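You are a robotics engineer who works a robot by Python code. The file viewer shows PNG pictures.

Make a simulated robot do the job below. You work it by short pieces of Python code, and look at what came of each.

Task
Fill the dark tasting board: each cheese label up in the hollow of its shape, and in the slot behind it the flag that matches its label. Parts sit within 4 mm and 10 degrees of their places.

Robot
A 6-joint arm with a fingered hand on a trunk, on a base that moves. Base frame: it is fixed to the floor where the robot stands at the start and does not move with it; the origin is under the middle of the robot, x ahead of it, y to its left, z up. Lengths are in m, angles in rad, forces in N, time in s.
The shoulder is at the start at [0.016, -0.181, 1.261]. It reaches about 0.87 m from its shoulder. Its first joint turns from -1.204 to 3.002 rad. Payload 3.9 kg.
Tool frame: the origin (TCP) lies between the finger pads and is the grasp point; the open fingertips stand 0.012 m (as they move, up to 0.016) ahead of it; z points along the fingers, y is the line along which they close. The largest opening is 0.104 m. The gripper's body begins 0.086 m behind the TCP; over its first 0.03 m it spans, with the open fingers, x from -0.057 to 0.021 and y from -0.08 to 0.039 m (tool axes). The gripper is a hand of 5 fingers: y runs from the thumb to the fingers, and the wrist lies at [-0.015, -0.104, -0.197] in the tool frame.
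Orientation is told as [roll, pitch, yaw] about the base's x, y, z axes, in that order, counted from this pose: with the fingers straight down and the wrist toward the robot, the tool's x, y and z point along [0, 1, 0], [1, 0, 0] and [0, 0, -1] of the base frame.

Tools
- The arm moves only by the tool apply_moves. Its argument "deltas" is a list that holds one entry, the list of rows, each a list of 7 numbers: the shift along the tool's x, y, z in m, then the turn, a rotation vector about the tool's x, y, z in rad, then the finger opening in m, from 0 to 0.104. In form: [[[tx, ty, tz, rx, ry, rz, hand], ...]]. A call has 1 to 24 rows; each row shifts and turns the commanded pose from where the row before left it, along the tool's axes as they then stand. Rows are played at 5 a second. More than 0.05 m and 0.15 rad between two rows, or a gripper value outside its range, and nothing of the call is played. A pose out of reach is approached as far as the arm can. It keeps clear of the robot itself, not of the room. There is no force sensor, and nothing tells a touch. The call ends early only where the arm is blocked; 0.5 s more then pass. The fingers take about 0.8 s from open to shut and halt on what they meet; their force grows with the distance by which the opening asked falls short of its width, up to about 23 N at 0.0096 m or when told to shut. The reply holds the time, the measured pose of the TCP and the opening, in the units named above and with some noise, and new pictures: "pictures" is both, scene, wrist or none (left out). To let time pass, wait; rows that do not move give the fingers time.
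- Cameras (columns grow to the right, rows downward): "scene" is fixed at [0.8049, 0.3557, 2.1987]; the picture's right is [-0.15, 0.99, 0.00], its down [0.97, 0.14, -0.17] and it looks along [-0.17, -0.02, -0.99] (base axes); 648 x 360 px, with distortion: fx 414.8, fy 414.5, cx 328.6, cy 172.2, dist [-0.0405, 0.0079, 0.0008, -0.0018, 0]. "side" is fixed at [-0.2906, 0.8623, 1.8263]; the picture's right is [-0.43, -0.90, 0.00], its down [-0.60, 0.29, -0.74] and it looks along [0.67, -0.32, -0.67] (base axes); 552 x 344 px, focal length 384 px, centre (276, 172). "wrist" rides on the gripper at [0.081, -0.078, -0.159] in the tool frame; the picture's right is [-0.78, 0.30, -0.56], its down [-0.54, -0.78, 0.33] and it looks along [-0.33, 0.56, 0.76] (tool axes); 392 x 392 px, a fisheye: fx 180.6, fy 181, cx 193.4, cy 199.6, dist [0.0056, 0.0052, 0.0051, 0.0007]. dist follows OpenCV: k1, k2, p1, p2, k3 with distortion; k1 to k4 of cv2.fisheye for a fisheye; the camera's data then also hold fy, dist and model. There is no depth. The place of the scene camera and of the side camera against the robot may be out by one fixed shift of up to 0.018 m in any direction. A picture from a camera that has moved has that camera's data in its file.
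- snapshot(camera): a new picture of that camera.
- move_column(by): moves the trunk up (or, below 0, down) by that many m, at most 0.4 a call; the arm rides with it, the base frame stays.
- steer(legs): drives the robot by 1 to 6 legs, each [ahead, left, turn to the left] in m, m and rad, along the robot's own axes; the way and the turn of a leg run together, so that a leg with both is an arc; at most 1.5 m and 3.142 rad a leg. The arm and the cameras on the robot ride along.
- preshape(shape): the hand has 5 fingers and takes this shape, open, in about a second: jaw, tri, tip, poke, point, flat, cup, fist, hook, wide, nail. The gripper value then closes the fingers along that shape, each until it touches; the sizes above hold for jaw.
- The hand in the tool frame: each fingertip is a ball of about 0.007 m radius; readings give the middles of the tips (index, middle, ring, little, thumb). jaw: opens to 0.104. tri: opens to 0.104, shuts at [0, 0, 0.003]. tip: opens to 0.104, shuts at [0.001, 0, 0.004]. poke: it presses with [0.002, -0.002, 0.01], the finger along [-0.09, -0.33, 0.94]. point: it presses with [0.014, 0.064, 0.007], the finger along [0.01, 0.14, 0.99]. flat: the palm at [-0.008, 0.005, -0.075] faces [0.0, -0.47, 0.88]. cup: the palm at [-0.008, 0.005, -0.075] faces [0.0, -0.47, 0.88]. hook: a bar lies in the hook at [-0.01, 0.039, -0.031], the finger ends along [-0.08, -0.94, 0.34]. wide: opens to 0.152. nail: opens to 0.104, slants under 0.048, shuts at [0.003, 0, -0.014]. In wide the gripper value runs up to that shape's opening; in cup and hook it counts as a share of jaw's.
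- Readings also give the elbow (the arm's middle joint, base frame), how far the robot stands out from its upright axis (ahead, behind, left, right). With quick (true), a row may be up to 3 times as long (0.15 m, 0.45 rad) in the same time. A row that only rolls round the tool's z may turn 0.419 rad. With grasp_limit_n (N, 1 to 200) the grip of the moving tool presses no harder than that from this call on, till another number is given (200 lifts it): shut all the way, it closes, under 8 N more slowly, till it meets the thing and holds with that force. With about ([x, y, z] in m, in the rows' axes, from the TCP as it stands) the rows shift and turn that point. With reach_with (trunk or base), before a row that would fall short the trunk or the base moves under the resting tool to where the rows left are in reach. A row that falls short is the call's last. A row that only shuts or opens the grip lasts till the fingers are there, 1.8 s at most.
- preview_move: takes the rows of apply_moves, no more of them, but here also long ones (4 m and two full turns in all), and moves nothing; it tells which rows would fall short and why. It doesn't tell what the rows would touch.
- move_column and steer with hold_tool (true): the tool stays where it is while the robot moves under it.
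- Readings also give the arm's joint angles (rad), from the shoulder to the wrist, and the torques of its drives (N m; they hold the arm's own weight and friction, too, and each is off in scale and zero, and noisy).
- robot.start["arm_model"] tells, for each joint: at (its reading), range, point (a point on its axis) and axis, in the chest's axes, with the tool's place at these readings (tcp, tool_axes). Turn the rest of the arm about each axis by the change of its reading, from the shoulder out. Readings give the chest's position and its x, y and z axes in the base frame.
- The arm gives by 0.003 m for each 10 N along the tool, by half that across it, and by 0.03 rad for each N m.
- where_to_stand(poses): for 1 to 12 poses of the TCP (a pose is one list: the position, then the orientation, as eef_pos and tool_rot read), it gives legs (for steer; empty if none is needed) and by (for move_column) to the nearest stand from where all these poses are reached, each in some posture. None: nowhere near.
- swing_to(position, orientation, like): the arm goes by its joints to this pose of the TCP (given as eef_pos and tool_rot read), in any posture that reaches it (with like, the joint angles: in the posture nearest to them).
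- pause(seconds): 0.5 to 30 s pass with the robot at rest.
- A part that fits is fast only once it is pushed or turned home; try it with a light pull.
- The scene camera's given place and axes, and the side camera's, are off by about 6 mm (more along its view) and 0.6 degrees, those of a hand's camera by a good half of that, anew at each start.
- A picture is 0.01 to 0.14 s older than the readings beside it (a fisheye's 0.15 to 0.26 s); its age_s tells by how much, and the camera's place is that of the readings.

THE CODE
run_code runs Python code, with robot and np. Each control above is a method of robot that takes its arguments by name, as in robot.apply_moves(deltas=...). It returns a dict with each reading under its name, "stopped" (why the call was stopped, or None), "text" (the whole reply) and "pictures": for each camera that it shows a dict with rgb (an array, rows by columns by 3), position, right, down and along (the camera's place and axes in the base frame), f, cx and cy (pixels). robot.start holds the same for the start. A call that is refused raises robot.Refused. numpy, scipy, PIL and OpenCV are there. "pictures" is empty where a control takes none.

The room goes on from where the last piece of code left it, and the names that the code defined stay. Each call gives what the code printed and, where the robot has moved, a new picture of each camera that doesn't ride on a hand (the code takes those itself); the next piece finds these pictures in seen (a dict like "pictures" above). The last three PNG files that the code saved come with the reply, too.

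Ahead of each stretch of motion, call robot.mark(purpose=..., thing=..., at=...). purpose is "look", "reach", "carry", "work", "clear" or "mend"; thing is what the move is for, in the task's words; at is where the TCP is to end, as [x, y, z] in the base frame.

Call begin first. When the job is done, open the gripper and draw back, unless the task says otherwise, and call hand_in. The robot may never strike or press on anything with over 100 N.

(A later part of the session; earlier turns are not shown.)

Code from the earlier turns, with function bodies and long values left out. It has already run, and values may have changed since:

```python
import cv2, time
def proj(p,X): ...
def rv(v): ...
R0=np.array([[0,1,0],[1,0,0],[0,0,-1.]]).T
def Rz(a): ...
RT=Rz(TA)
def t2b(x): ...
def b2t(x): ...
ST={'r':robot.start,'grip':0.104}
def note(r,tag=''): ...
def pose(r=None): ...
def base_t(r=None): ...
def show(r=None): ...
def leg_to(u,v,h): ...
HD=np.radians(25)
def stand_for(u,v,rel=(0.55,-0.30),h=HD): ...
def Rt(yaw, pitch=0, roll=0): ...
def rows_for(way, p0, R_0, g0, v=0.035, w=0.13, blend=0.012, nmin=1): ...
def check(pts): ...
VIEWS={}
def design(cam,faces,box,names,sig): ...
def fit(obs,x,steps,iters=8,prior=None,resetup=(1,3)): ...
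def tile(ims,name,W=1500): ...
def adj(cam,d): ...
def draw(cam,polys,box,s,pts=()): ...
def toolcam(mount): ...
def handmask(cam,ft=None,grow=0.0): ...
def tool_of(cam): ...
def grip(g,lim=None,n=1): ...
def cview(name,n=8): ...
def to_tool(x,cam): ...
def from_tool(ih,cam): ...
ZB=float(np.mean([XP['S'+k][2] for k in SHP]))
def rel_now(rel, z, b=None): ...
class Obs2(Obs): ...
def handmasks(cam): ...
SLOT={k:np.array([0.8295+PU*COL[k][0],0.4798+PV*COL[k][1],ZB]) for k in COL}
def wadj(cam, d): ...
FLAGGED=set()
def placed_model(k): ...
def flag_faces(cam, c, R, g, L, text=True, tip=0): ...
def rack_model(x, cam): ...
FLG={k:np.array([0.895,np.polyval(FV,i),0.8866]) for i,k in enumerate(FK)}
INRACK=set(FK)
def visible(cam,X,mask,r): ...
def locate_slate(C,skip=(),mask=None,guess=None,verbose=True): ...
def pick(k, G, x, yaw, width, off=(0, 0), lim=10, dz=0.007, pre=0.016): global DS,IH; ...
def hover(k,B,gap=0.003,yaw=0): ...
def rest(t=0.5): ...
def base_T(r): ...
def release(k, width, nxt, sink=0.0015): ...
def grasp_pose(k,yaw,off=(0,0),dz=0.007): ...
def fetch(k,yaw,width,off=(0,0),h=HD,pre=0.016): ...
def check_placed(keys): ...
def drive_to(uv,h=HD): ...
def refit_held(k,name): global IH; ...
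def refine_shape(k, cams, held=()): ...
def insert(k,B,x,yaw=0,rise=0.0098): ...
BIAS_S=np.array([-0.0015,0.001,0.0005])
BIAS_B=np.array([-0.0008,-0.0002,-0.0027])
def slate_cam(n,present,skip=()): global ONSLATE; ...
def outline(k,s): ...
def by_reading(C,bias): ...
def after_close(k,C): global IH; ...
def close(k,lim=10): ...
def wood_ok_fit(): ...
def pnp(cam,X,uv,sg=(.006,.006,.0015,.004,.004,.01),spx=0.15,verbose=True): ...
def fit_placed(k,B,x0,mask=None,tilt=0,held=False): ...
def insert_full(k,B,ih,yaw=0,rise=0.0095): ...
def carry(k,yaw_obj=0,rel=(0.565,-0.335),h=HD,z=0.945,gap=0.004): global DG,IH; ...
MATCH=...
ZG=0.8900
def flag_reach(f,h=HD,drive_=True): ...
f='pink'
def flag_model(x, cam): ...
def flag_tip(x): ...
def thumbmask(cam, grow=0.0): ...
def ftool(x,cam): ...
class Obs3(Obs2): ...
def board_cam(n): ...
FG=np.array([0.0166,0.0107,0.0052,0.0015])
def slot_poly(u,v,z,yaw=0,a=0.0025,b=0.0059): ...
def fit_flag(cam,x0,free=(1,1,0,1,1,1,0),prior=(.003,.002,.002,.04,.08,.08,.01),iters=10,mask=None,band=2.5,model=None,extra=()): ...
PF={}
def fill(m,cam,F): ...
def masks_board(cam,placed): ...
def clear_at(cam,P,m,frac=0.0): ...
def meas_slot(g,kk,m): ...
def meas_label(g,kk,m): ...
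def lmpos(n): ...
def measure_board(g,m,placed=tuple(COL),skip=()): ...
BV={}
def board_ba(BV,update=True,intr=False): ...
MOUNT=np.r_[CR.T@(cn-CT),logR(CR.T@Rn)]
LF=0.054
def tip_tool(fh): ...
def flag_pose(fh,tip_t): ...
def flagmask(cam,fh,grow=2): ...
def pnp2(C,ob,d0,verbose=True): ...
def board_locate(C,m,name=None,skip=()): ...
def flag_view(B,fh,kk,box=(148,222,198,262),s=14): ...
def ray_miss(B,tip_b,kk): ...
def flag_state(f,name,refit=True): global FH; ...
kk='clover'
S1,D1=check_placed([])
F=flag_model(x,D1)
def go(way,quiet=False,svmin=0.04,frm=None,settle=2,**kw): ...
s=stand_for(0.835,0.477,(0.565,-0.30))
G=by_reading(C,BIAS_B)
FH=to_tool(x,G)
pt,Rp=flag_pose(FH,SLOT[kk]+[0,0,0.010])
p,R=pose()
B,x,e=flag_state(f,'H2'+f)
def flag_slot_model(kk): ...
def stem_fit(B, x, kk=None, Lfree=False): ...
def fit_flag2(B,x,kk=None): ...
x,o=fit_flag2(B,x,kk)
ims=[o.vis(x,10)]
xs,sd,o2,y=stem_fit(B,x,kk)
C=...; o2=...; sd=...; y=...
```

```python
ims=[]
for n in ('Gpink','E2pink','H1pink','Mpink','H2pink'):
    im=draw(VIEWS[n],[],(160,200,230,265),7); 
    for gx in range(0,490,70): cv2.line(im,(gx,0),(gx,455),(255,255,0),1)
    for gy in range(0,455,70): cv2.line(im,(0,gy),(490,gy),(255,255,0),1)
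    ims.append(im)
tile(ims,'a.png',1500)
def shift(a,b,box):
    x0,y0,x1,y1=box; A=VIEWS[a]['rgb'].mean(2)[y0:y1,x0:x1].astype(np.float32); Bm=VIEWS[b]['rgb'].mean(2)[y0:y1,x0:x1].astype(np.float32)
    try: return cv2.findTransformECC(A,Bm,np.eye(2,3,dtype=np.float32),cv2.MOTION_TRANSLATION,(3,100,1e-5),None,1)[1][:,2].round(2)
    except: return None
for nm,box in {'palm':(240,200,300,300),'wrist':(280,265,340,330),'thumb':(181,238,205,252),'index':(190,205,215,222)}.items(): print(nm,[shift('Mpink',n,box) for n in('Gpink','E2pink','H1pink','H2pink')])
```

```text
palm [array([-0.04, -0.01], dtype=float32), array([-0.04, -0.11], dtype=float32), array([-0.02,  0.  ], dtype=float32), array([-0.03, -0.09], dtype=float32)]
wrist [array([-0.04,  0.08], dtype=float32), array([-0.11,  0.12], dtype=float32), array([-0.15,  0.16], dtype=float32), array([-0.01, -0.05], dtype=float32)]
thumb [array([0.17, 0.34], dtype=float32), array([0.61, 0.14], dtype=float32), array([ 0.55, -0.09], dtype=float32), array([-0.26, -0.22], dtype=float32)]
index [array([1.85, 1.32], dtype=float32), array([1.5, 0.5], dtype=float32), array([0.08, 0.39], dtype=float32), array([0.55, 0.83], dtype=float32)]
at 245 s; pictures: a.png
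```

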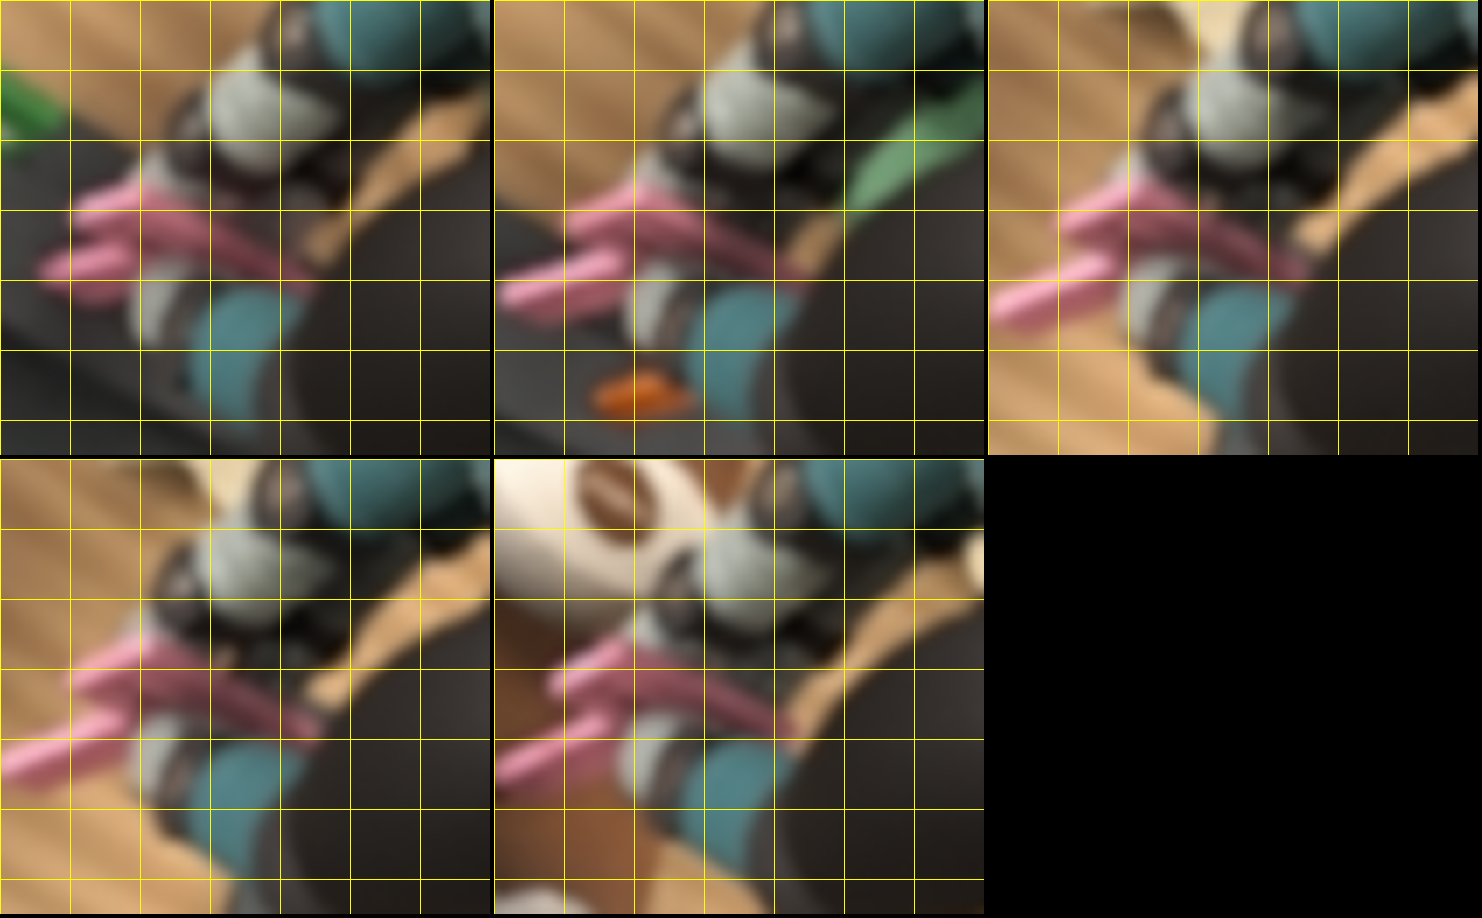

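```python
def flag_state(f,name,skip=()):
    global FH
    kk=MATCH[f]; C=cview(name); B=board_locate(C,handmask(C)|flagmask(C,FH),name)
    x,o=fit_flag2(B,np.r_[from_tool(FH,B),LF],kk); xs,sd,o2,y=stem_fit(B,x,kk)
    x[:3]+=(flag_tip(xs)-flag_tip(x))*0.7; FH=to_tool(x,B); print(ftool(x,B),round(o.mse,1),round(o2.mse,1),'stem-whole',((flag_tip(xs)-flag_tip(x))/0.3*1000).round(2))
    tip=flag_tip(x); e=tip-SLOT[kk]
    print('tip err mm',(e*1000).round(2),'ray miss',(ray_miss(B,t2b(tip),kk)*1000).round(2),'yaw,tilt',np.degrees(x[3:6]).round(1),'tool',b2t(tool_of(B)[0]),'torq',ST['r']['joint torques'])
    B['vis']=o2.vis(y,8)
    return B,x,e
def ray_dir(R,fh):   # from the tip towards the camera, per unit of height (base frame)
    d=R@(toolcam(MOUNT)['position']-tip_tool(fh)); return d/d[2]
FH=to_tool(xs,B); p0,R_0=tool_of(B)
# keep the orientation but take out half of the roll error
Rn=RT@rv([np.radians(2.0),np.radians(1.0),0])@RT.T@R_0; rd=ray_dir(Rn,FH); print(b2t(rd))
pt=t2b(SLOT[kk])+rd*0.004-Rn@tip_tool(FH)
go([(pt,Rn,0.0,0.005)],frm=(p0,R_0),settle=3)
B,x,e=flag_state(f,'H3'+f)
S1,D1=check_placed([])
tile(flag_view(B,FH,kk,box=(150,228,190,258),s=14)+[B['vis'],draw(D1,[(flag_model(x,D1)[-1][0],(0,255,0))],(178,195,218,235),12)],'a.png',1200)
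```

```text
[-0.4275  0.4423  1.    ]
t 246.0 tcp_t [0.8299 0.4803 0.9056] rpy_t [-1.83 -6.59 -2.9 ] w 0.0 base [0.1956 0.5131 0.4353] q [ 0.42  0.    1.62 -0.36 -1.34  0.43]
pnp mm [0.8 0.1 0.8] deg [0.02 0.01 0.07] sd [0.14 0.1  0.23] {'Lclover': 0.6, 'Srect': 0.13, 'Lrect': 0.4, 'Stri': 0.07, 'Ltri': 0.42, 'Soval': 0.09, 'Swedge': 0.07, 'Lwedge': 0.4, 'Lsquare': 0.07, 'Shalf': 0.04, 'Lhalf': 0.03}
head [ 3.  -2.6  1.5] rot [ 5.9 -0.3 -3.3] L 54.0 tip [ 2.59 -8.1  55.23] 9.0 8.7 stem-whole [ 1.16 -0.5   0.  ]
tip err mm [-1.07  1.22  3.68] ray miss [ 0.52 -0.42] yaw,tilt [ 0.1 -2.4 -0.6] tool [0.8298 0.4802 0.9037] torq [13.87, 0.79, 0.7, 6.9, -0.99, 0.72, -0.03]
at 246 s; pictures: scene, side, a.png
```

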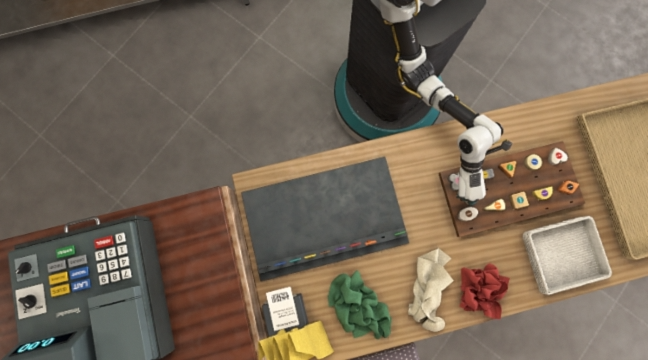

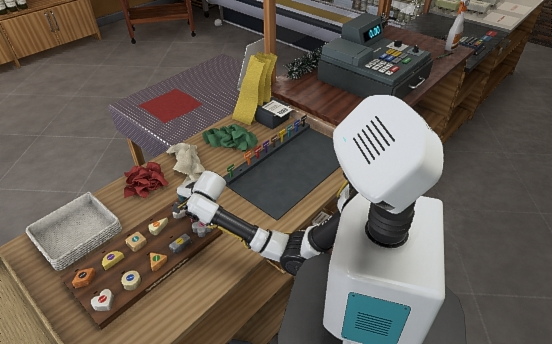

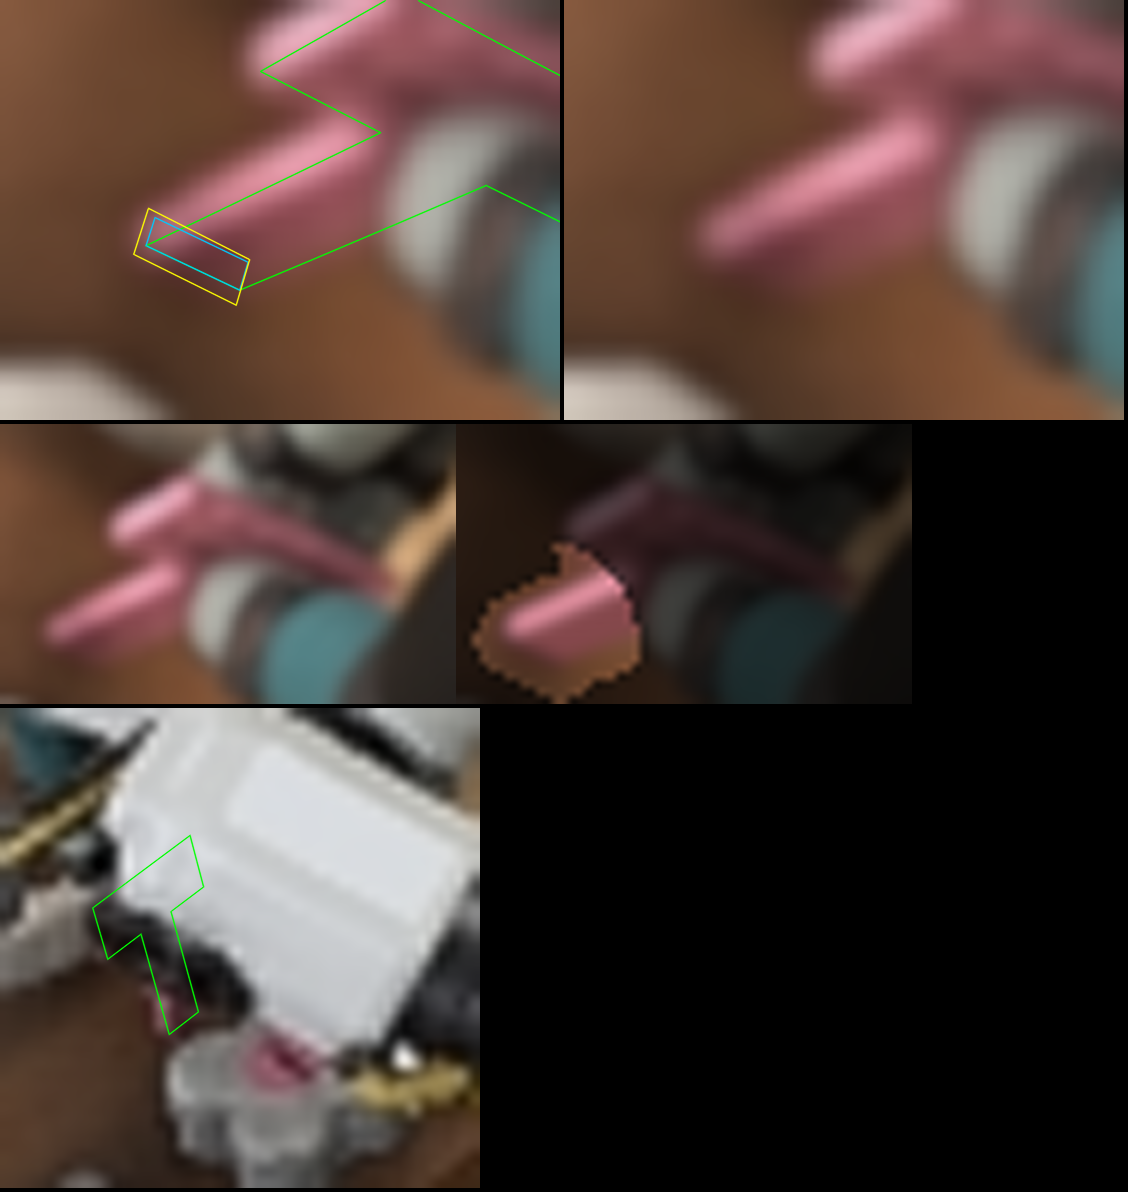

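```python
p0,R_0=tool_of(B); rd=ray_dir(R_0,FH)
p1=p0-rd*0.0042+t2b([-0.0002,0,0]); p2=p1-[0,0,0.004]
go([(p1,R_0,0.0,0.002),(p2,R_0,0.0,0.002)],frm=(p0,R_0),settle=3)
FH0=FH
def inserted_state(f,name):
    kk=MATCH[f]; C=cview(name); B=board_locate(C,handmask(C)|flagmask(C,FH),name)
    x0=np.r_[from_tool(FH,B),LF]; print('expected tip',((flag_tip(x0)-SLOT[kk])*1000).round(2))
    mod=lambda x,cam:[(slot_poly(*SLOT[kk]),{'slot':1,'_nobox':1})]+flag_model(np.r_[x[:6],min(LF,x[2]-ZB)],cam)
    x,sd,o=fit_flag(B,x0,prior=(.002,.002,.002,.02,.05,.05,.01),model=mod,iters=12)
    xb=x.copy(); xb[6]=x[2]-ZB
    print(ftool(x,B),'at board level',((flag_tip(xb)-SLOT[kk])*1000).round(2),'yaw,tilt',np.degrees(x[3:6]).round(1),'torq',ST['r']['joint torques'],round(o.mse,1))
    B['vis']=o.vis(x,8); return B,x
B,x=inserted_state(f,'I1'+f)
tile(flag_view(B,FH,kk,box=(150,218,200,258),s=14),'a.png',1500)
```

```text
t 247.9 tcp_t [0.8344 0.4776 0.8985] rpy_t [-1.89 -6.53 -3.13] w 0.0008 base [0.1956 0.5131 0.4353] q [ 0.42  0.01  1.6  -0.36 -1.32  0.44]
pnp mm [-2.2  1.2 -0.1] deg [-0.01 -0.06  0.03] sd [0.16 0.09 0.27] {'Lclover': 0.37, 'Srect': 0.14, 'Lrect': 0.53, 'Stri': 0.03, 'Swedge': 0.07, 'Lwedge': 0.36, 'Lsquare': 0.11, 'Shalf': 0.03, 'Lhalf': 0.14}
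expected tip [ 0.62 -0.35 -4.3 ]
head [ 3.  -3.8  1.4] rot [ 6.   0.3 -3.4] L 54.0 tip [ 3.1  -9.46 55.07] at board level [-0.76  0.37  0.03] yaw,tilt [ 0.1 -1.8 -0.5] torq [14.67, 0.62, 0.69, 7.11, -1.04, 0.75, -0.05] 8.9
at 248 s; pictures: scene, side, a.png
```

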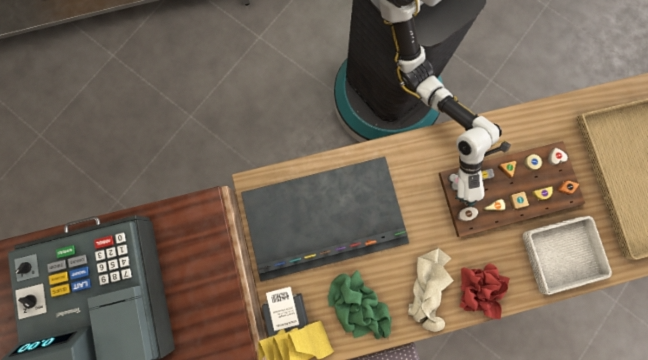

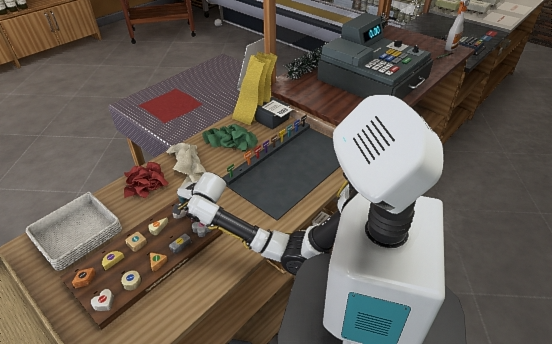

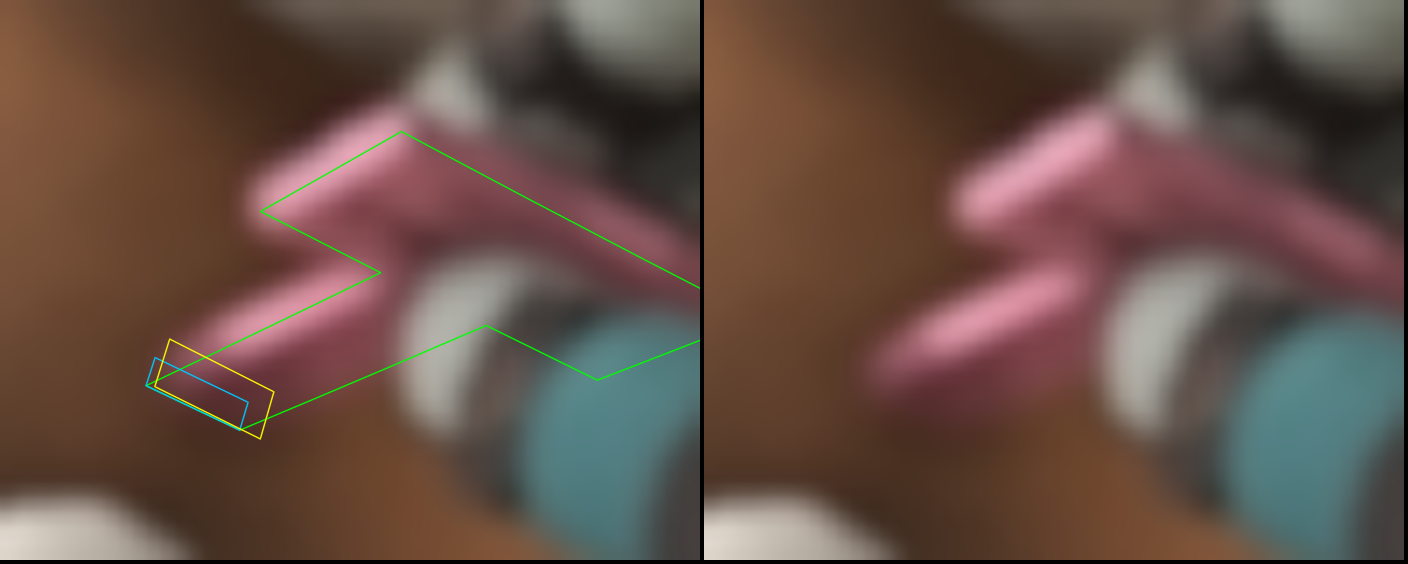

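```python
robot.mark(purpose='work',thing='pink flag',at=(pose()[0]-[0,0,0.009]).tolist())
FH=to_tool(x,B)
p,R=pose(); go([(p-[0,0,0.009],R,0.0,0.003)],settle=3)
B,x=inserted_state(f,'I2'+f); print(x[:3],b2t(tool_of(B)[0]))
tile(flag_view(B,FH,kk,box=(150,218,200,258),s=14),'a.png',1500)
```

```text
t 249.6 tcp_t [0.8323 0.4788 0.8924] rpy_t [-1.95 -6.7  -2.96] w 0.0004 base [0.1956 0.5131 0.4353] q [ 0.41  0.01  1.59 -0.36 -1.3   0.45]
pnp mm [-0.  -0.3 -0.1] deg [ 0.   -0.06  0.02] sd [0.14 0.09 0.28] {'Lclover': 0.42, 'Srect': 0.06, 'Lrect': 0.63, 'Stri': 0.05, 'Swedge': 0.11, 'Lwedge': 0.17, 'Lsquare': 0.12, 'Shalf': 0.07, 'Lhalf': 0.04}
expected tip [ -0.51  -0.05 -10.42]
head [ 2.1 -2.8  1.5] rot [ 6.2  1.  -3.3] L 54.0 tip [ 2.84 -8.65 55.19] at board level [ 0.18 -0.13  0.01] yaw,tilt [ 0.2 -1.2 -0.6] torq [11.81, 0.83, 0.61, 5.27, -0.46, 0.25, -0.06] 9.7
[0.829  0.4806 0.8877] [0.8315 0.4784 0.8896]
at 250 s; pictures: scene, side, a.png
```

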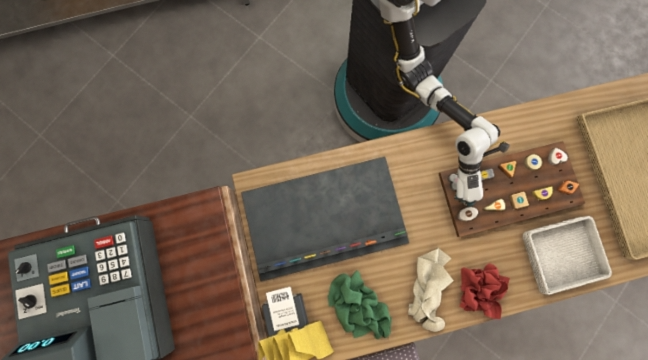

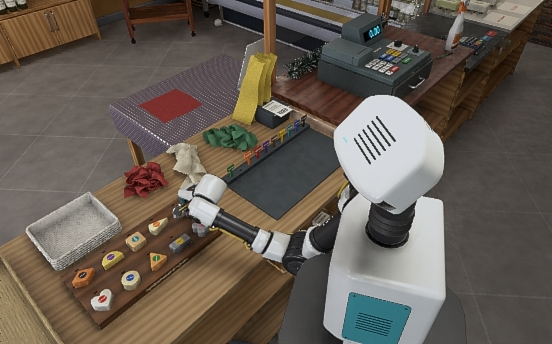

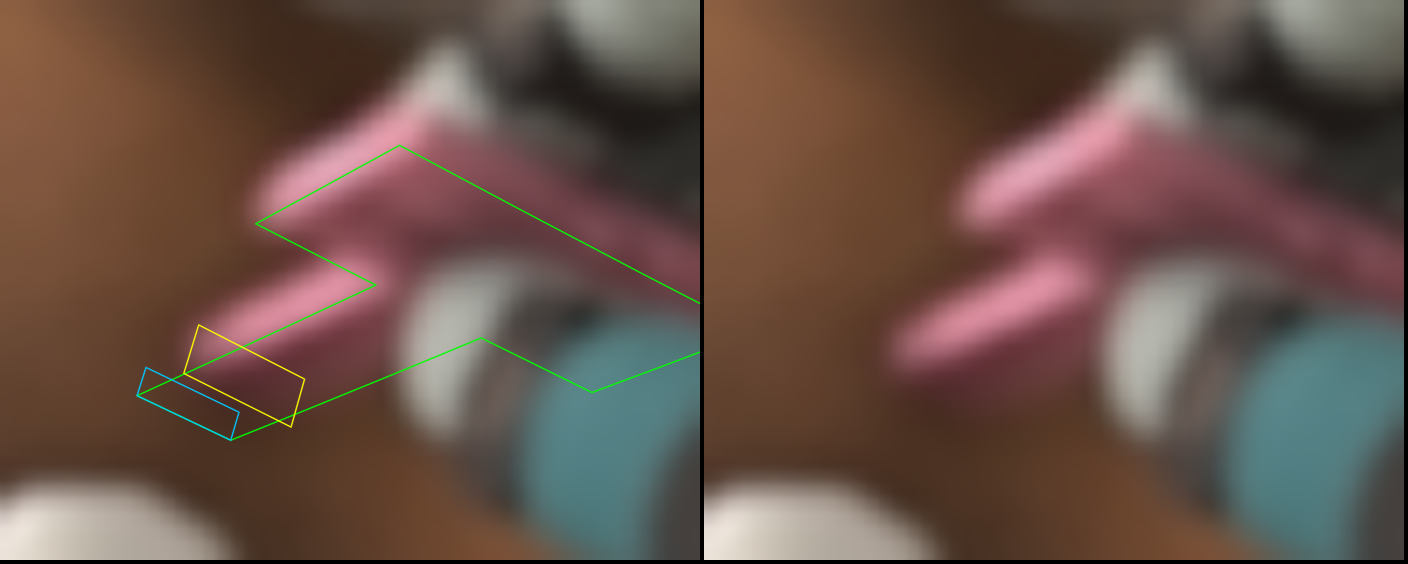

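```python
FH=to_tool(x,B)
p,R=pose(); go([(p-[0,0,0.003],R,0.0,0.003)],settle=3)
B,x=inserted_state(f,'I3'+f); print(x[:3],b2t(tool_of(B)[0]))
ims=flag_view(B,FH,kk,box=(150,218,200,258),s=10)[1:]
robot.mark(purpose='clear',thing='pink flag',at=(pose()[0]+[0,0,0.05]).tolist())
p,R=pose()
note(robot.apply_moves(deltas=[[[*map(float,R.T@[0,0,0.003]),0.,0.,0.,0.0]]+[[0.]*6+[0.024]]*4]),'open'); ST['grip']=0.024; show()
def placed_flag(f,name):
    kk=MATCH[f]; C=cview(name); x0=np.array([*SLOT[kk][:2],ZB+0.043,0,0,0,0.043]); g=by_reading(C,BIAS_B)
    m=np.zeros((392,392),np.uint8); fill(m,g,flag_model(x0,g)); B=board_locate(C,handmask(C)|(cv2.dilate(m,np.ones((9,9)))>0))
    def tox(y):  # foot (u,v), height of the head, tilts
        R=rv([y[3],y[4],0]); return np.r_[np.array([y[0],y[1],ZB])+R@[0,0,y[2]],y[5],y[3],y[4],y[2]]
    mod=lambda y,cam:[(slot_poly(*SLOT[kk]),{'slot':1,'_nobox':1})]+flag_faces(cam,t2b(tox(y)[:3]),RT@rv([y[3],y[4],0])@Rz(y[5]),FG,y[2])
    y=np.r_[SLOT[kk][:2],0.043,0,0,0]; a,bm=handmasks(B)
    o=Obs3(B,mod,y,band=2.5,pad=5,mask=a,rbf=('bg','face','eside'),sp=8,scale=8,extra=[bm])
    y,sd=fit([o],y,[.0003,.0003,.0006,.01,.01,.02],iters=12,prior=[.0005,.0005,.004,.05,.05,.05],resetup=(1,3,5))
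    print('placed',f,'foot',((y[:2]-SLOT[kk][:2])*1000).round(1),'head height',round(y[2]*1000,1),'tilt,yaw',np.degrees(y[3:]).round(1),round(o.mse,1)); PF[kk]=tox(y); B['vis']=o.vis(y,8); return B
B=placed_flag(f,'O'+f)
tile(ims+[draw(B,[],(150,218,200,258),10),B['vis']],'a.png',1600)
```

```text
t 250.7 tcp_t [0.8326 0.479  0.8919] rpy_t [-1.89 -6.82 -3.02] w 0.0005 base [0.1956 0.5131 0.4353] q [ 0.41  0.01  1.58 -0.36 -1.29  0.45]
pnp mm [-0.2 -0.4  0.2] deg [-0.04 -0.16  0.08] sd [0.13 0.09 0.26] {'Lclover': 0.29, 'Srect': 0.07, 'Lrect': 0.59, 'Stri': 0.03, 'Swedge': 0.08, 'Lwedge': 0.12, 'Lsquare': 0.14, 'Shalf': 0.02, 'Lhalf': 0.02}
expected tip [  0.53  -0.3  -10.72]
head [ 2.4 -2.8  1.5] rot [ 7.2  0.9 -4. ] L 54.0 tip [ 3.04 -9.58 55.08] at board level [-0.33  0.17  0.01] yaw,tilt [ 0.8 -1.2  0.3] torq [9.66, 0.19, 0.62, 3.73, 0.01, -0.12, -0.1] 10.0
[0.8292 0.4809 0.8874] [0.8316 0.4784 0.8894]
t 252.9 tcp_t [0.8331 0.4789 0.8883] rpy_t [-1.83 -6.47 -3.13] w 0.0236 base [0.1956 0.5131 0.4353] q [ 0.41  0.01  1.58 -0.36 -1.3   0.45]
pnp mm [-0.5  0.2  0.8] deg [0.04 0.02 0.11] sd [0.16 0.08 0.32] {'Lclover': 0.86, 'Srect': 0.01, 'Lrect': 0.37, 'Stri': 0.06, 'Swedge': 0.31, 'Lwedge': 0.1, 'Lsquare': 0.23, 'Shalf': 0.03, 'Lhalf': 0.02}
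placed pink foot [-0.5  0.6] head height 45.9 tilt,yaw [-0.6 -2.2 -0.4] 4.6
at 253 s; pictures: scene, side, a.png
```

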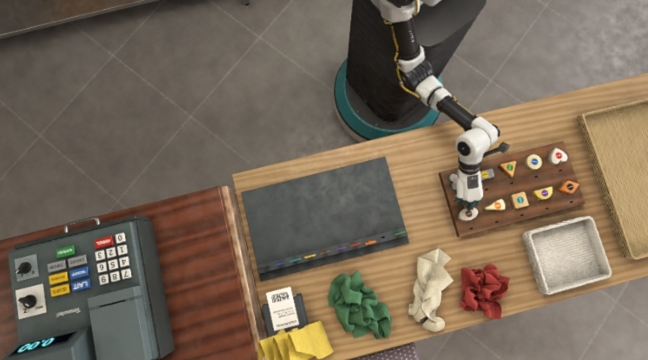

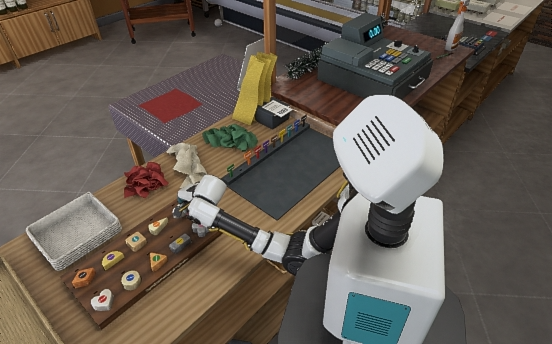

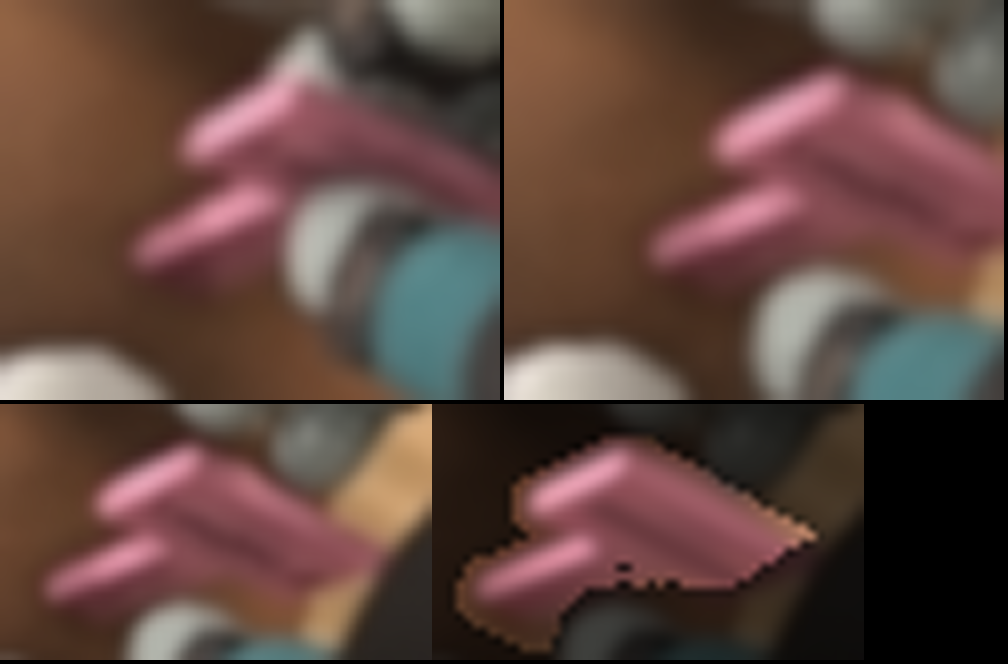

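```python
def stem_fit(B,x,kk=None,rbf=('bg','face','eside'),rad=14):
    x=x.copy(); tip=flag_tip(x); uv=proj(B,t2b(tip))[0]; yy,xx=np.mgrid[0:392,0:392]
    m=thumbmask(B)|(np.hypot(xx-uv[0],yy-uv[1])>rad)
    def tox(y): 
        z=x.copy(); z[4:6]=y[2:4]; z[:3]=np.array([y[0],y[1],tip[2]])-rv([z[4],z[5],0])@np.array([0,0,-z[6]]); return z
    base=flag_slot_model(kk) if kk else flag_model
    mod=lambda y,cam:base(tox(y),cam)
    y=np.r_[tip[:2],x[4:6]]; o=Obs3(B,mod,y,band=3,pad=6,mask=m,rbf=rbf,sp=10,scale=6)
    y,sd=fit([o],y,[.0003,.0003,.01,.01],iters=10,prior=[.003,.003,.015,.015],resetup=(1,3,5)); return tox(y),sd,o,y
keep=PF.pop('clover')
for n in ('H2pink','H3pink'):
    Bx=wadj(BV[n][0],BV[n][2]); x_,o_=fit_flag2(Bx,np.r_[from_tool(FH0,Bx),LF],'clover'); xs_,sd,o2,y=stem_fit(Bx,x_,'clover'); print(n,ftool(x_,Bx),'|',ftool(xs_,Bx),round(o2.mse,1))
PF['clover']=keep; INRACK.discard('pink'); FLAGGED.add('clover')
RELF=(0.565,-0.335)
def flag_leave(rel=RELF):
    p,R=pose(); b=base_t()
    go([(p+[0,0,0.03],R,0.026,0.02),(rel_now(rel,0.94),Rz(b[2]-HD)@Rt(0),0.028)],settle=0)
def flag_reach(f,h=HD):
    tgt=t2b([FLG[f][0]+0.001,FLG[f][1]-0.001,ZG]); robot.mark(purpose='reach',thing=f+' flag',at=tgt.tolist())
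    p,R=drive_to(b2t(tgt),h)
    go([(tgt+[0,0,0.025],Rt(0),0.028),(tgt,Rt(0),0.024,0.015)],frm=(p+t2b(BIAS_S),R),settle=0)
def flag_pick(f,lim=10):
    global FH
    grip(0.0,lim); C=cview('G'+f); G=by_reading(C,BIAS_S); zt=tool_of(G)[0][2]-FLG[f][2]
    x0=np.r_[from_tool((np.array([0.001,-0.002,zt]),R0),G),0.043]
    x,sd,o=fit_flag(G,x0); print('in rack',ftool(x,G),'foot-map',((flag_tip(x)[:2]-FLG[f][:2])*1000).round(1),round(o.mse,1)); FH=to_tool(x,G); INRACK.discard(f); return G,o.vis(x,7)
def refit_flag(name,start=None):
    global FH
    C=cview(name); best=None
    for rx in (0,4):   # the flag may have tipped
        fh=(FH[0],rv([np.radians(rx),0,0])@FH[1]); x,sd,o=fit_flag(C,np.r_[from_tool(fh,C),LF],prior=(.002,.002,.002,.03,.08,.08,.01),iters=12)
        if best is None or o.mse<best[1].mse: best=(x,o)
    x,o=best; xs,sd,o2,y=stem_fit(C,x); x[:3]+=(flag_tip(xs)-flag_tip(x))*0.7; FH=to_tool(x,C); print(name,ftool(x,C),round(o.mse,1),round(o2.mse,1)); return o.vis(x,7)
def flag_lift(f,rel=RELF):
    kk=MATCH[f]; robot.mark(purpose='carry',thing=f+' flag',at=t2b([*SLOT[kk][:2],ZG]).tolist())
    p,R=pose(); Rc_=Rt(0,-5)
    go([(p+[0,0,0.016],R,0.0,0.008),(p+[0,0,0.07],R,0.0,0.025),(rel_now(rel,0.975),Rc_,0.0)],settle=0)
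    return refit_flag('L'+f)
f='green'; flag_leave(); flag_reach(f); G,v1=flag_pick(f); v2=flag_lift(f)
S1,D1=check_placed([])
def check_flags(keys,S1,D1):
    for kk in keys:
        def tox(y): R=rv([y[3],y[4],0]); return np.r_[np.array([y[0],y[1],ZB])+R@[0,0,y[2]],0,y[3],y[4],y[2]]
        mod=lambda y,cam:flag_faces(cam,t2b(tox(y)[:3]),RT@rv([y[3],y[4],0]),FG,y[2])
        y=np.r_[SLOT[kk][:2],0.043,0,0]; obs=[Obs2(c,mod,y,band=1.5,pad=3,rbf=('bg',),sp=4,scale=15) for c in(S1,D1)]
        y,sd=fit(obs,y,[0,0,.001,.02,.02],iters=10,prior=[1,1,.006,.08,.08]); print(kk,'head height',round(y[2]*1000,1),'tilt',np.degrees(y[3:]).round(1),[round(float(o.rms),1) for o in obs])
check_flags(['clover'],S1,D1)
tile([v1,v2,draw(D1,[],(140,190,230,270),6)],'a.png',1600)
```

```text
H2pink head [ 3.1 -3.2  1.4] rot [ 6.1  0.3 -3. ] L 54.0 tip [ 3.26 -8.98 55.11] | head [ 3.4 -3.3  1.4] rot [ 5.9 -0.1 -3. ] L 54.0 tip [ 3.16 -8.85 55.13] 2.4
H3pink head [ 3.3 -3.3  1.4] rot [ 6.4  0.1 -3.1] L 54.0 tip [ 3.2  -9.38 55.08] | head [ 3.5 -3.5  1.4] rot [ 6.3 -0.1 -3.1] L 54.0 tip [ 3.25 -9.41 55.07] 2.3
t 254.2 tcp_t [0.8479 0.4479 0.941 ] rpy_t [ 0.17 -0.17 -0.1 ] w 0.0263 base [0.1956 0.5131 0.4353] q [ 0.53  0.17  1.63 -0.09 -1.54  0.38]
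t 256.7 tcp_t [0.8962 0.241  0.9421] rpy_t [ 0.17 -0.17 -0.1 ] w 0.0263 base [0.2393 0.3039 0.4313] q [ 0.53  0.17  1.63 -0.09 -1.53  0.38]
t 257.9 tcp_t [0.8978 0.2413 0.8889] rpy_t [ 0.17 -0.17 -0.1 ] w 0.0232 base [0.2393 0.3039 0.4313] q [ 0.47  0.16  1.54 -0.1  -1.39  0.4 ]
grip 259.3 0.0 [ 0.0093  0.0073  0.004  -0.0084  0.0072  0.0041  0.0002 -0.0074  0.0025]
in rack head [ 0.7 -1.7  3.1] rot [-2.  -1.1  2.6] L 43.0 tip [-0.16 -0.18 46.07] foot-map [ 1.4 -0.7] 11.2
t 261.0 tcp_t [0.8915 0.2363 0.9759] rpy_t [-0.34 -4.87 -0.1 ] w 0.0 base [0.2393 0.3039 0.4313] q [ 0.52  0.17  1.74 -0.13 -1.56  0.36]
Lgreen head [-1.  -0.1  3.2] rot [0.7 1.  3.5] L 54.0 tip [-0.1  -0.72 57.24] 8.6 6.4
clover head height 43.5 tilt [-1.2 -0.2] [2.6, 6.7]
at 261 s; pictures: scene, side, a.png
```

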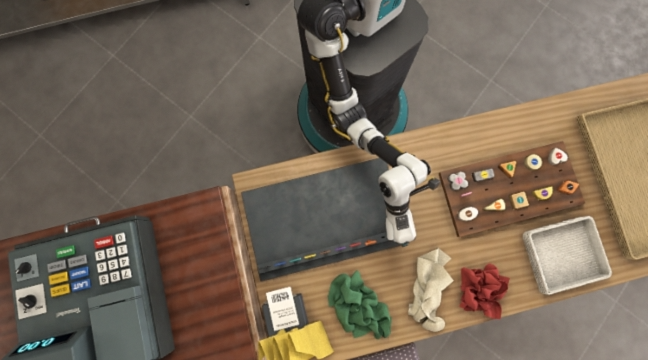

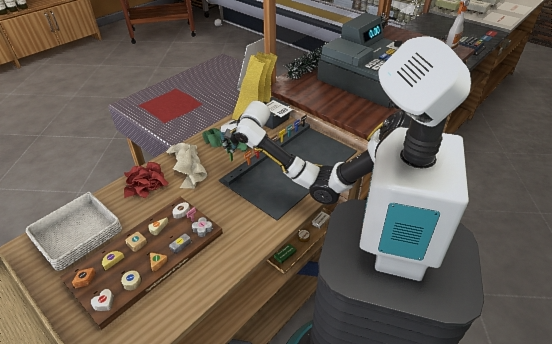

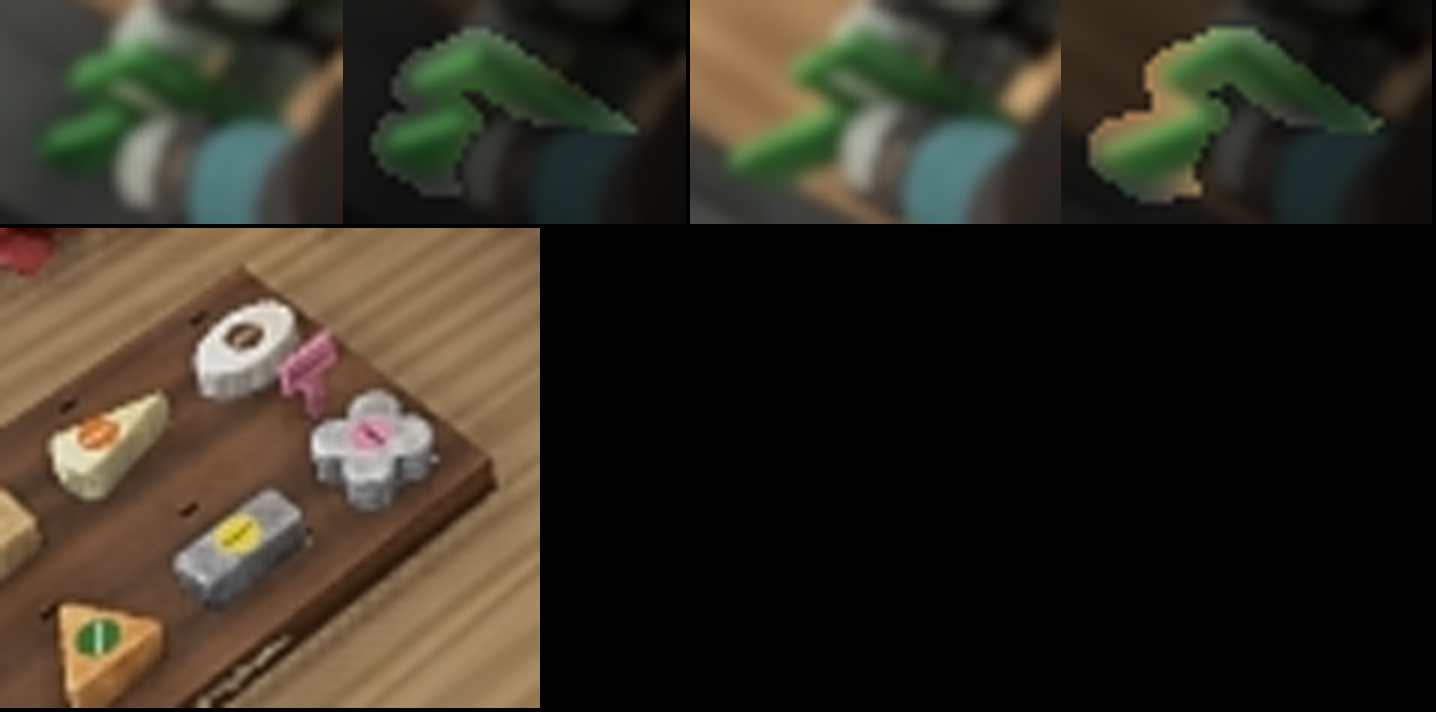

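```python
_TH=np.array([[197,262],[186,259],[179,250],[177.0,243],[178.5,237],[183,234.8],[191,236.5],[199,238],[203,237.5]],float)
def thumbmask(cam,grow=0.):
    tc=toolcam(MOUNT); T=np.array(cam['r']['fingertips'][4]); d=proj(tc,T)[0]-proj(tc,[0.0002,-0.0106,0.0021])[0]
    P=np.vstack([[[226,176],[255,168],[330,235],[392,240],[392,392],[290,392],[215,290]],_TH+d,np.array([[206,229],[215,221]])+d/2,[[224,215]]])
    m=np.zeros((392,392),np.uint8); cv2.fillPoly(m,[np.round(P*16).astype(np.int32)],1,8,4); return m>0
def flag_model(x,cam): return flag_faces(cam,t2b(x[:3]),RT@rv([x[4],x[5],0])@Rz(x[3]),FG,x[6],text=True)
def flag_view(B,fh,kk,box=(148,222,198,262),s=14):
    x=np.r_[from_tool(fh,B),LF]; R=RT@rv([x[4],x[5],0])@Rz(x[3]); c=t2b(x[:3]); s_,t_=FG[2],FG[3]
    end=c+np.array([[t_,s_,-LF],[-t_,s_,-LF],[-t_,-s_,-LF],[t_,-s_,-LF]])@R.T
    return [draw(B,[(flag_model(x,B)[-2][0],(255,255,255)),(end,(0,200,255)),(slot_poly(*SLOT[kk]),(255,255,0))],box,s),draw(B,[],box,s)]
def flag_state(f,name):
    global FH
    kk=MATCH[f]; C=cview(name); B=board_locate(C,handmask(C)|flagmask(C,FH),name)
    x,o=fit_flag2(B,np.r_[from_tool(FH,B),LF],kk); xs,sd,o2,y=stem_fit(B,x,kk); dd=flag_tip(xs)-flag_tip(x)
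    x[:3]+=dd*0.8; FH=to_tool(x,B); print(ftool(x,B),round(o.mse,1),round(o2.mse,1),'stem-whole',(dd*1000).round(2))
    tip=flag_tip(x); e=tip-SLOT[kk]
    print('tip err mm',(e*1000).round(2),'ray miss',(ray_miss(B,t2b(tip),kk)*1000).round(2),'yaw,tilt',np.degrees(x[3:6]).round(1),'tool',b2t(tool_of(B)[0]),'torq',ST['r']['joint torques'])
    B['vis']=o2.vis(y,7)
    return B,x,e
def flag_hover(f,gap=0.007):
    kk=MATCH[f]; pt,Rp=flag_pose(FH,SLOT[kk]+[0,0,gap])
    p,R=drive_to(b2t(pt)); v=refit_flag('A'+f)
    pt,Rp=flag_pose(FH,SLOT[kk]+[0,0,gap]); pt=pt+t2b([-0.001,0.001,0])
    go([(pt+[0,0,0.025],Rp,0.0),(pt,Rp,0.0,0.015)],frm=(p+t2b(BIAS_B),R),settle=4)
    B,x,e=flag_state(f,'H'+f); return B,x,e,v
print(refit_flag('L2'+f).shape)
B,x,e,v=flag_hover(f); kk=MATCH[f]
tile(flag_view(B,FH,kk,s=12)+[v,B['vis']],'a.png',1500)
```

```text
L2green head [-0.2  0.8  3.3] rot [ 2.3 -0.2  3. ] L 54.0 tip [-0.34 -1.32 57.28] 5.1 6.4
(238, 756, 3)
t 264.3 tcp_t [0.8277 0.6553 0.9744] rpy_t [-0.46 -4.87  0.53] w 0.0 base [0.1764 0.7151 0.4443] q [ 0.52  0.18  1.74 -0.12 -1.56  0.36]
Agreen head [-0.3  0.8  3.3] rot [ 3.1 -0.5  2.4] L 54.0 tip [-0.76 -2.07 57.25] 11.9 16.1
t 266.0 tcp_t [0.8268 0.658  0.9118] rpy_t [ 0.57 -3.04  2.08] w 0.0 base [0.1764 0.7151 0.4443] q [ 0.44  0.18  1.65 -0.08 -1.41  0.38]
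pnp mm [-0.7 -0.4  0.3] deg [ 0.07 -0.12  0.05] sd [0.14 0.15 0.28] {'Lclover': 0.43, 'Lrect': 0.45, 'Ltri': 0.34, 'Sround': 0.14, 'Lround': 0.4, 'Sheart': 0.1, 'Lheart': 0.17, 'Shalf': 0.04, 'Lhalf': 0.04, 'Ldiamond': 0.31}
head [ 1.  -0.8  3.3] rot [3.  1.  3.2] L 54.0 tip [ 2.04 -3.61 57.17] 9.9 3.2 stem-whole [-1.28  0.99  0.  ]
tip err mm [-4.4   4.76  7.98] ray miss [-1.12  2.04] yaw,tilt [-0.9  1.9 -0.2] tool [0.8253 0.6573 0.9094] torq [14.65, 3.39, 0.67, 7.15, -0.95, 0.71, -0.05]
at 266 s; pictures: scene, side, a.png
```

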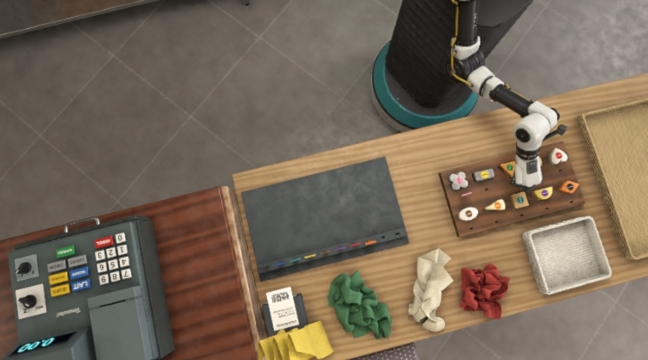

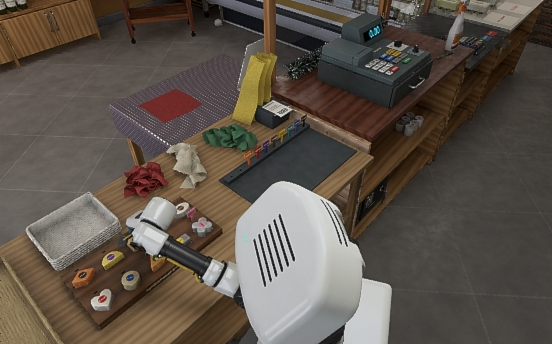

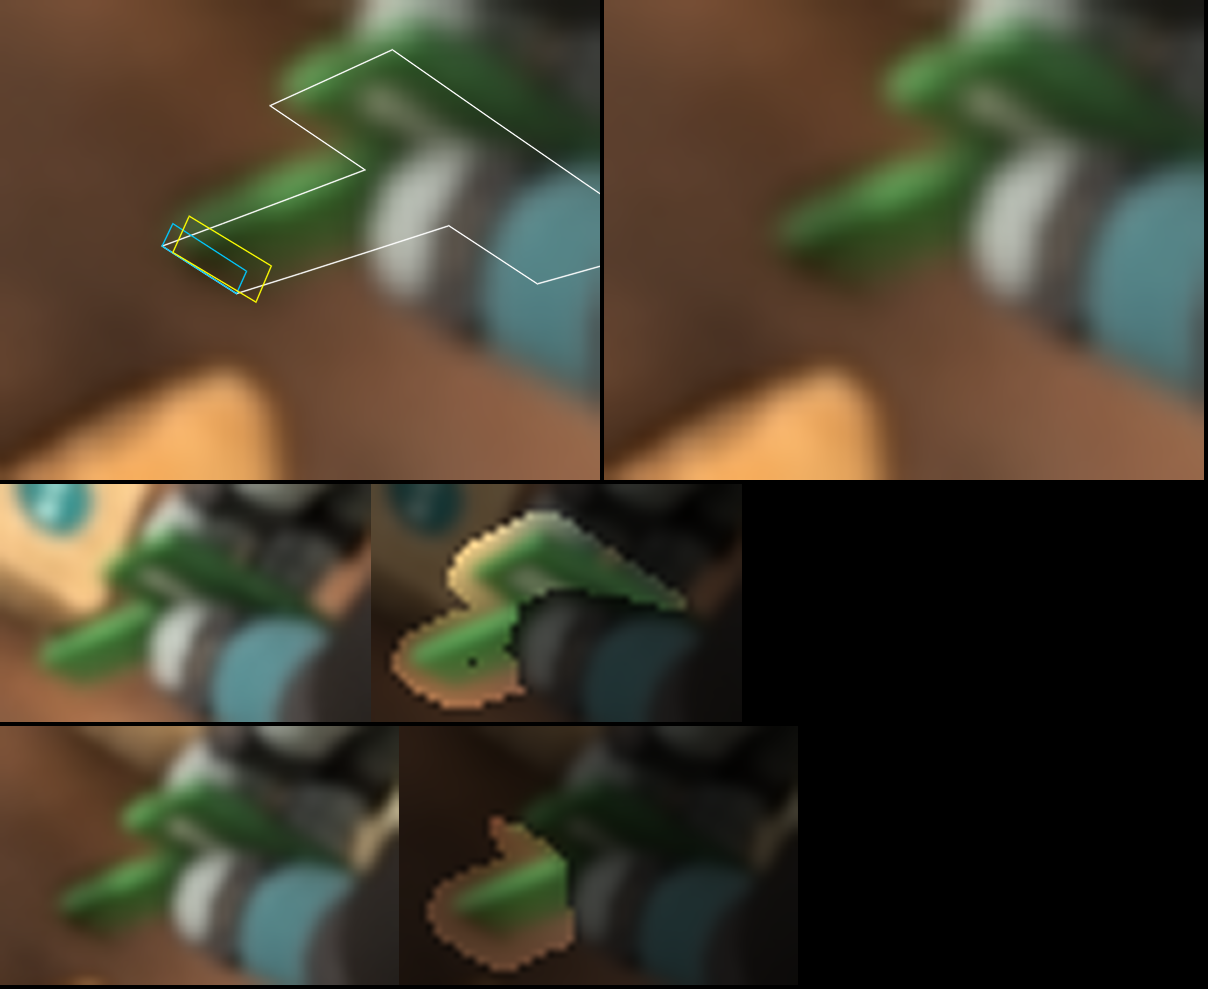

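```python
class Obs4(Obs3):
    kappa=0.06
    def A(s,x):
        B=design(s.cam,s.model(x,s.cam),s.box,s.names,s.sig)[s.m]; N=s.names; x0,y0=s.box[:2]; yy,xx=np.nonzero(s.m)
        a,b=s.axis(x); d=(b-a); Ln=np.linalg.norm(d); d/=Ln; t=np.clip(((xx+x0-a[0])*d[0]+(yy+y0-a[1])*d[1])/Ln,0,1.5)   # 0 at the tip, 1 at 20 mm up
        g=1-x[-1]*np.exp(-t*2.0)
        bg=B[:,0]+(s.kappa*B[:,N.index('slot')] if 'slot' in N else 0)
        cols=[bg]+[B[:,i]*(g if n in('face','eside') else 1) for i,n in enumerate(N) if n not in('bg','slot')]+[bg*e for e in s.E]; s.nb=len(cols)
        return np.column_stack(cols+[bg[:,None]*s.G['bg']])
def stem_fit(B,x,kk=None,rad=13,fade=0.25,cut=False):
    x=x.copy(); tip=flag_tip(x); uv=proj(B,t2b(tip))[0]; yy,xx=np.mgrid[0:392,0:392]
    m=thumbmask(B)|(np.hypot(xx-uv[0],yy-uv[1])>rad)
    def tox(y): 
        z=x.copy(); z[4:6]=y[2:4]; z[:3]=np.array([y[0],y[1],tip[2]])-rv([z[4],z[5],0])@np.array([0,0,-z[6]]); return z
    base=flag_slot_model(kk) if kk else flag_model
    mod=lambda y,cam:base(tox(y),cam)
    y=np.r_[tip[:2],x[4:6],fade]; o=Obs4(B,mod,y,band=3,pad=6,mask=m,rbf=('bg',),sp=7,scale=6)
    def axis(y): z=tox(y); t0=flag_tip(z); return proj(B,np.array([t2b(t0),t2b(t0+(z[:3]-t0)*0.02/z[6])]))
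    o.axis=axis
    y,sd=fit([o],y,[.0003,.0003,.01,.01,.05],iters=12,prior=[.003,.003,.015,.015,.2],resetup=(1,3,5)); return tox(y),sd,o,y
def tipt(x,cam): p,R=tool_of(cam); return (R.T@(t2b(flag_tip(x))-p)*1000).round(2)
ims=[]
FHA=(np.array([-0.0003,0.0008,0.0033]),rv(np.radians([3.1,-0.5,2.4]))@R0)
for n,fh,k_ in (('H1pink',FH0,None),('H2pink',FH0,'clover'),('H3pink',FH0,'clover'),('Lgreen',FHA,None),('Agreen',FHA,None),('Hgreen',FHA,'tri'),('Hgreen',FH,'tri')):
    Bx=wadj(BV[n][0],BV[n][2]) if n in BV else adj(VIEWS[n],MOUNT)
    xs_,sd,o2,y=stem_fit(Bx,np.r_[from_tool(fh,Bx),LF],k_); print(n,tipt(xs_,Bx),'sd',(sd[:2]*1000).round(2),'fade',y[-1].round(2),'mse',round(o2.mse,1))
    if n in('H3pink','Hgreen','Agreen'): ims.append(o2.vis(y,7))
tile(ims,'a.png',1600)
```

```text
H1pink [ 3.6  -8.13 55.18] sd [0.11 0.1 ] fade -0.09 mse 2.9
H2pink [ 3.44 -8.84 55.07] sd [0.09 0.1 ] fade 0.18 mse 4.0
H3pink [ 2.76 -8.74 55.15] sd [0.16 0.19] fade 0.5 mse 4.1
Lgreen [-1.05 -1.47 57.28] sd [0.34 0.28] fade 0.01 mse 4.7
Agreen [-1.11 -1.46 57.28] sd [0.3  0.28] fade 0.02 mse 10.5
Hgreen [ 0.55 -2.06 57.24] sd [0.38 0.36] fade 0.48 mse 4.2
Hgreen [ 1.01 -2.34 57.23] sd [0.33 0.32] fade 0.56 mse 3.4
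at 266 s; pictures: a.png
```

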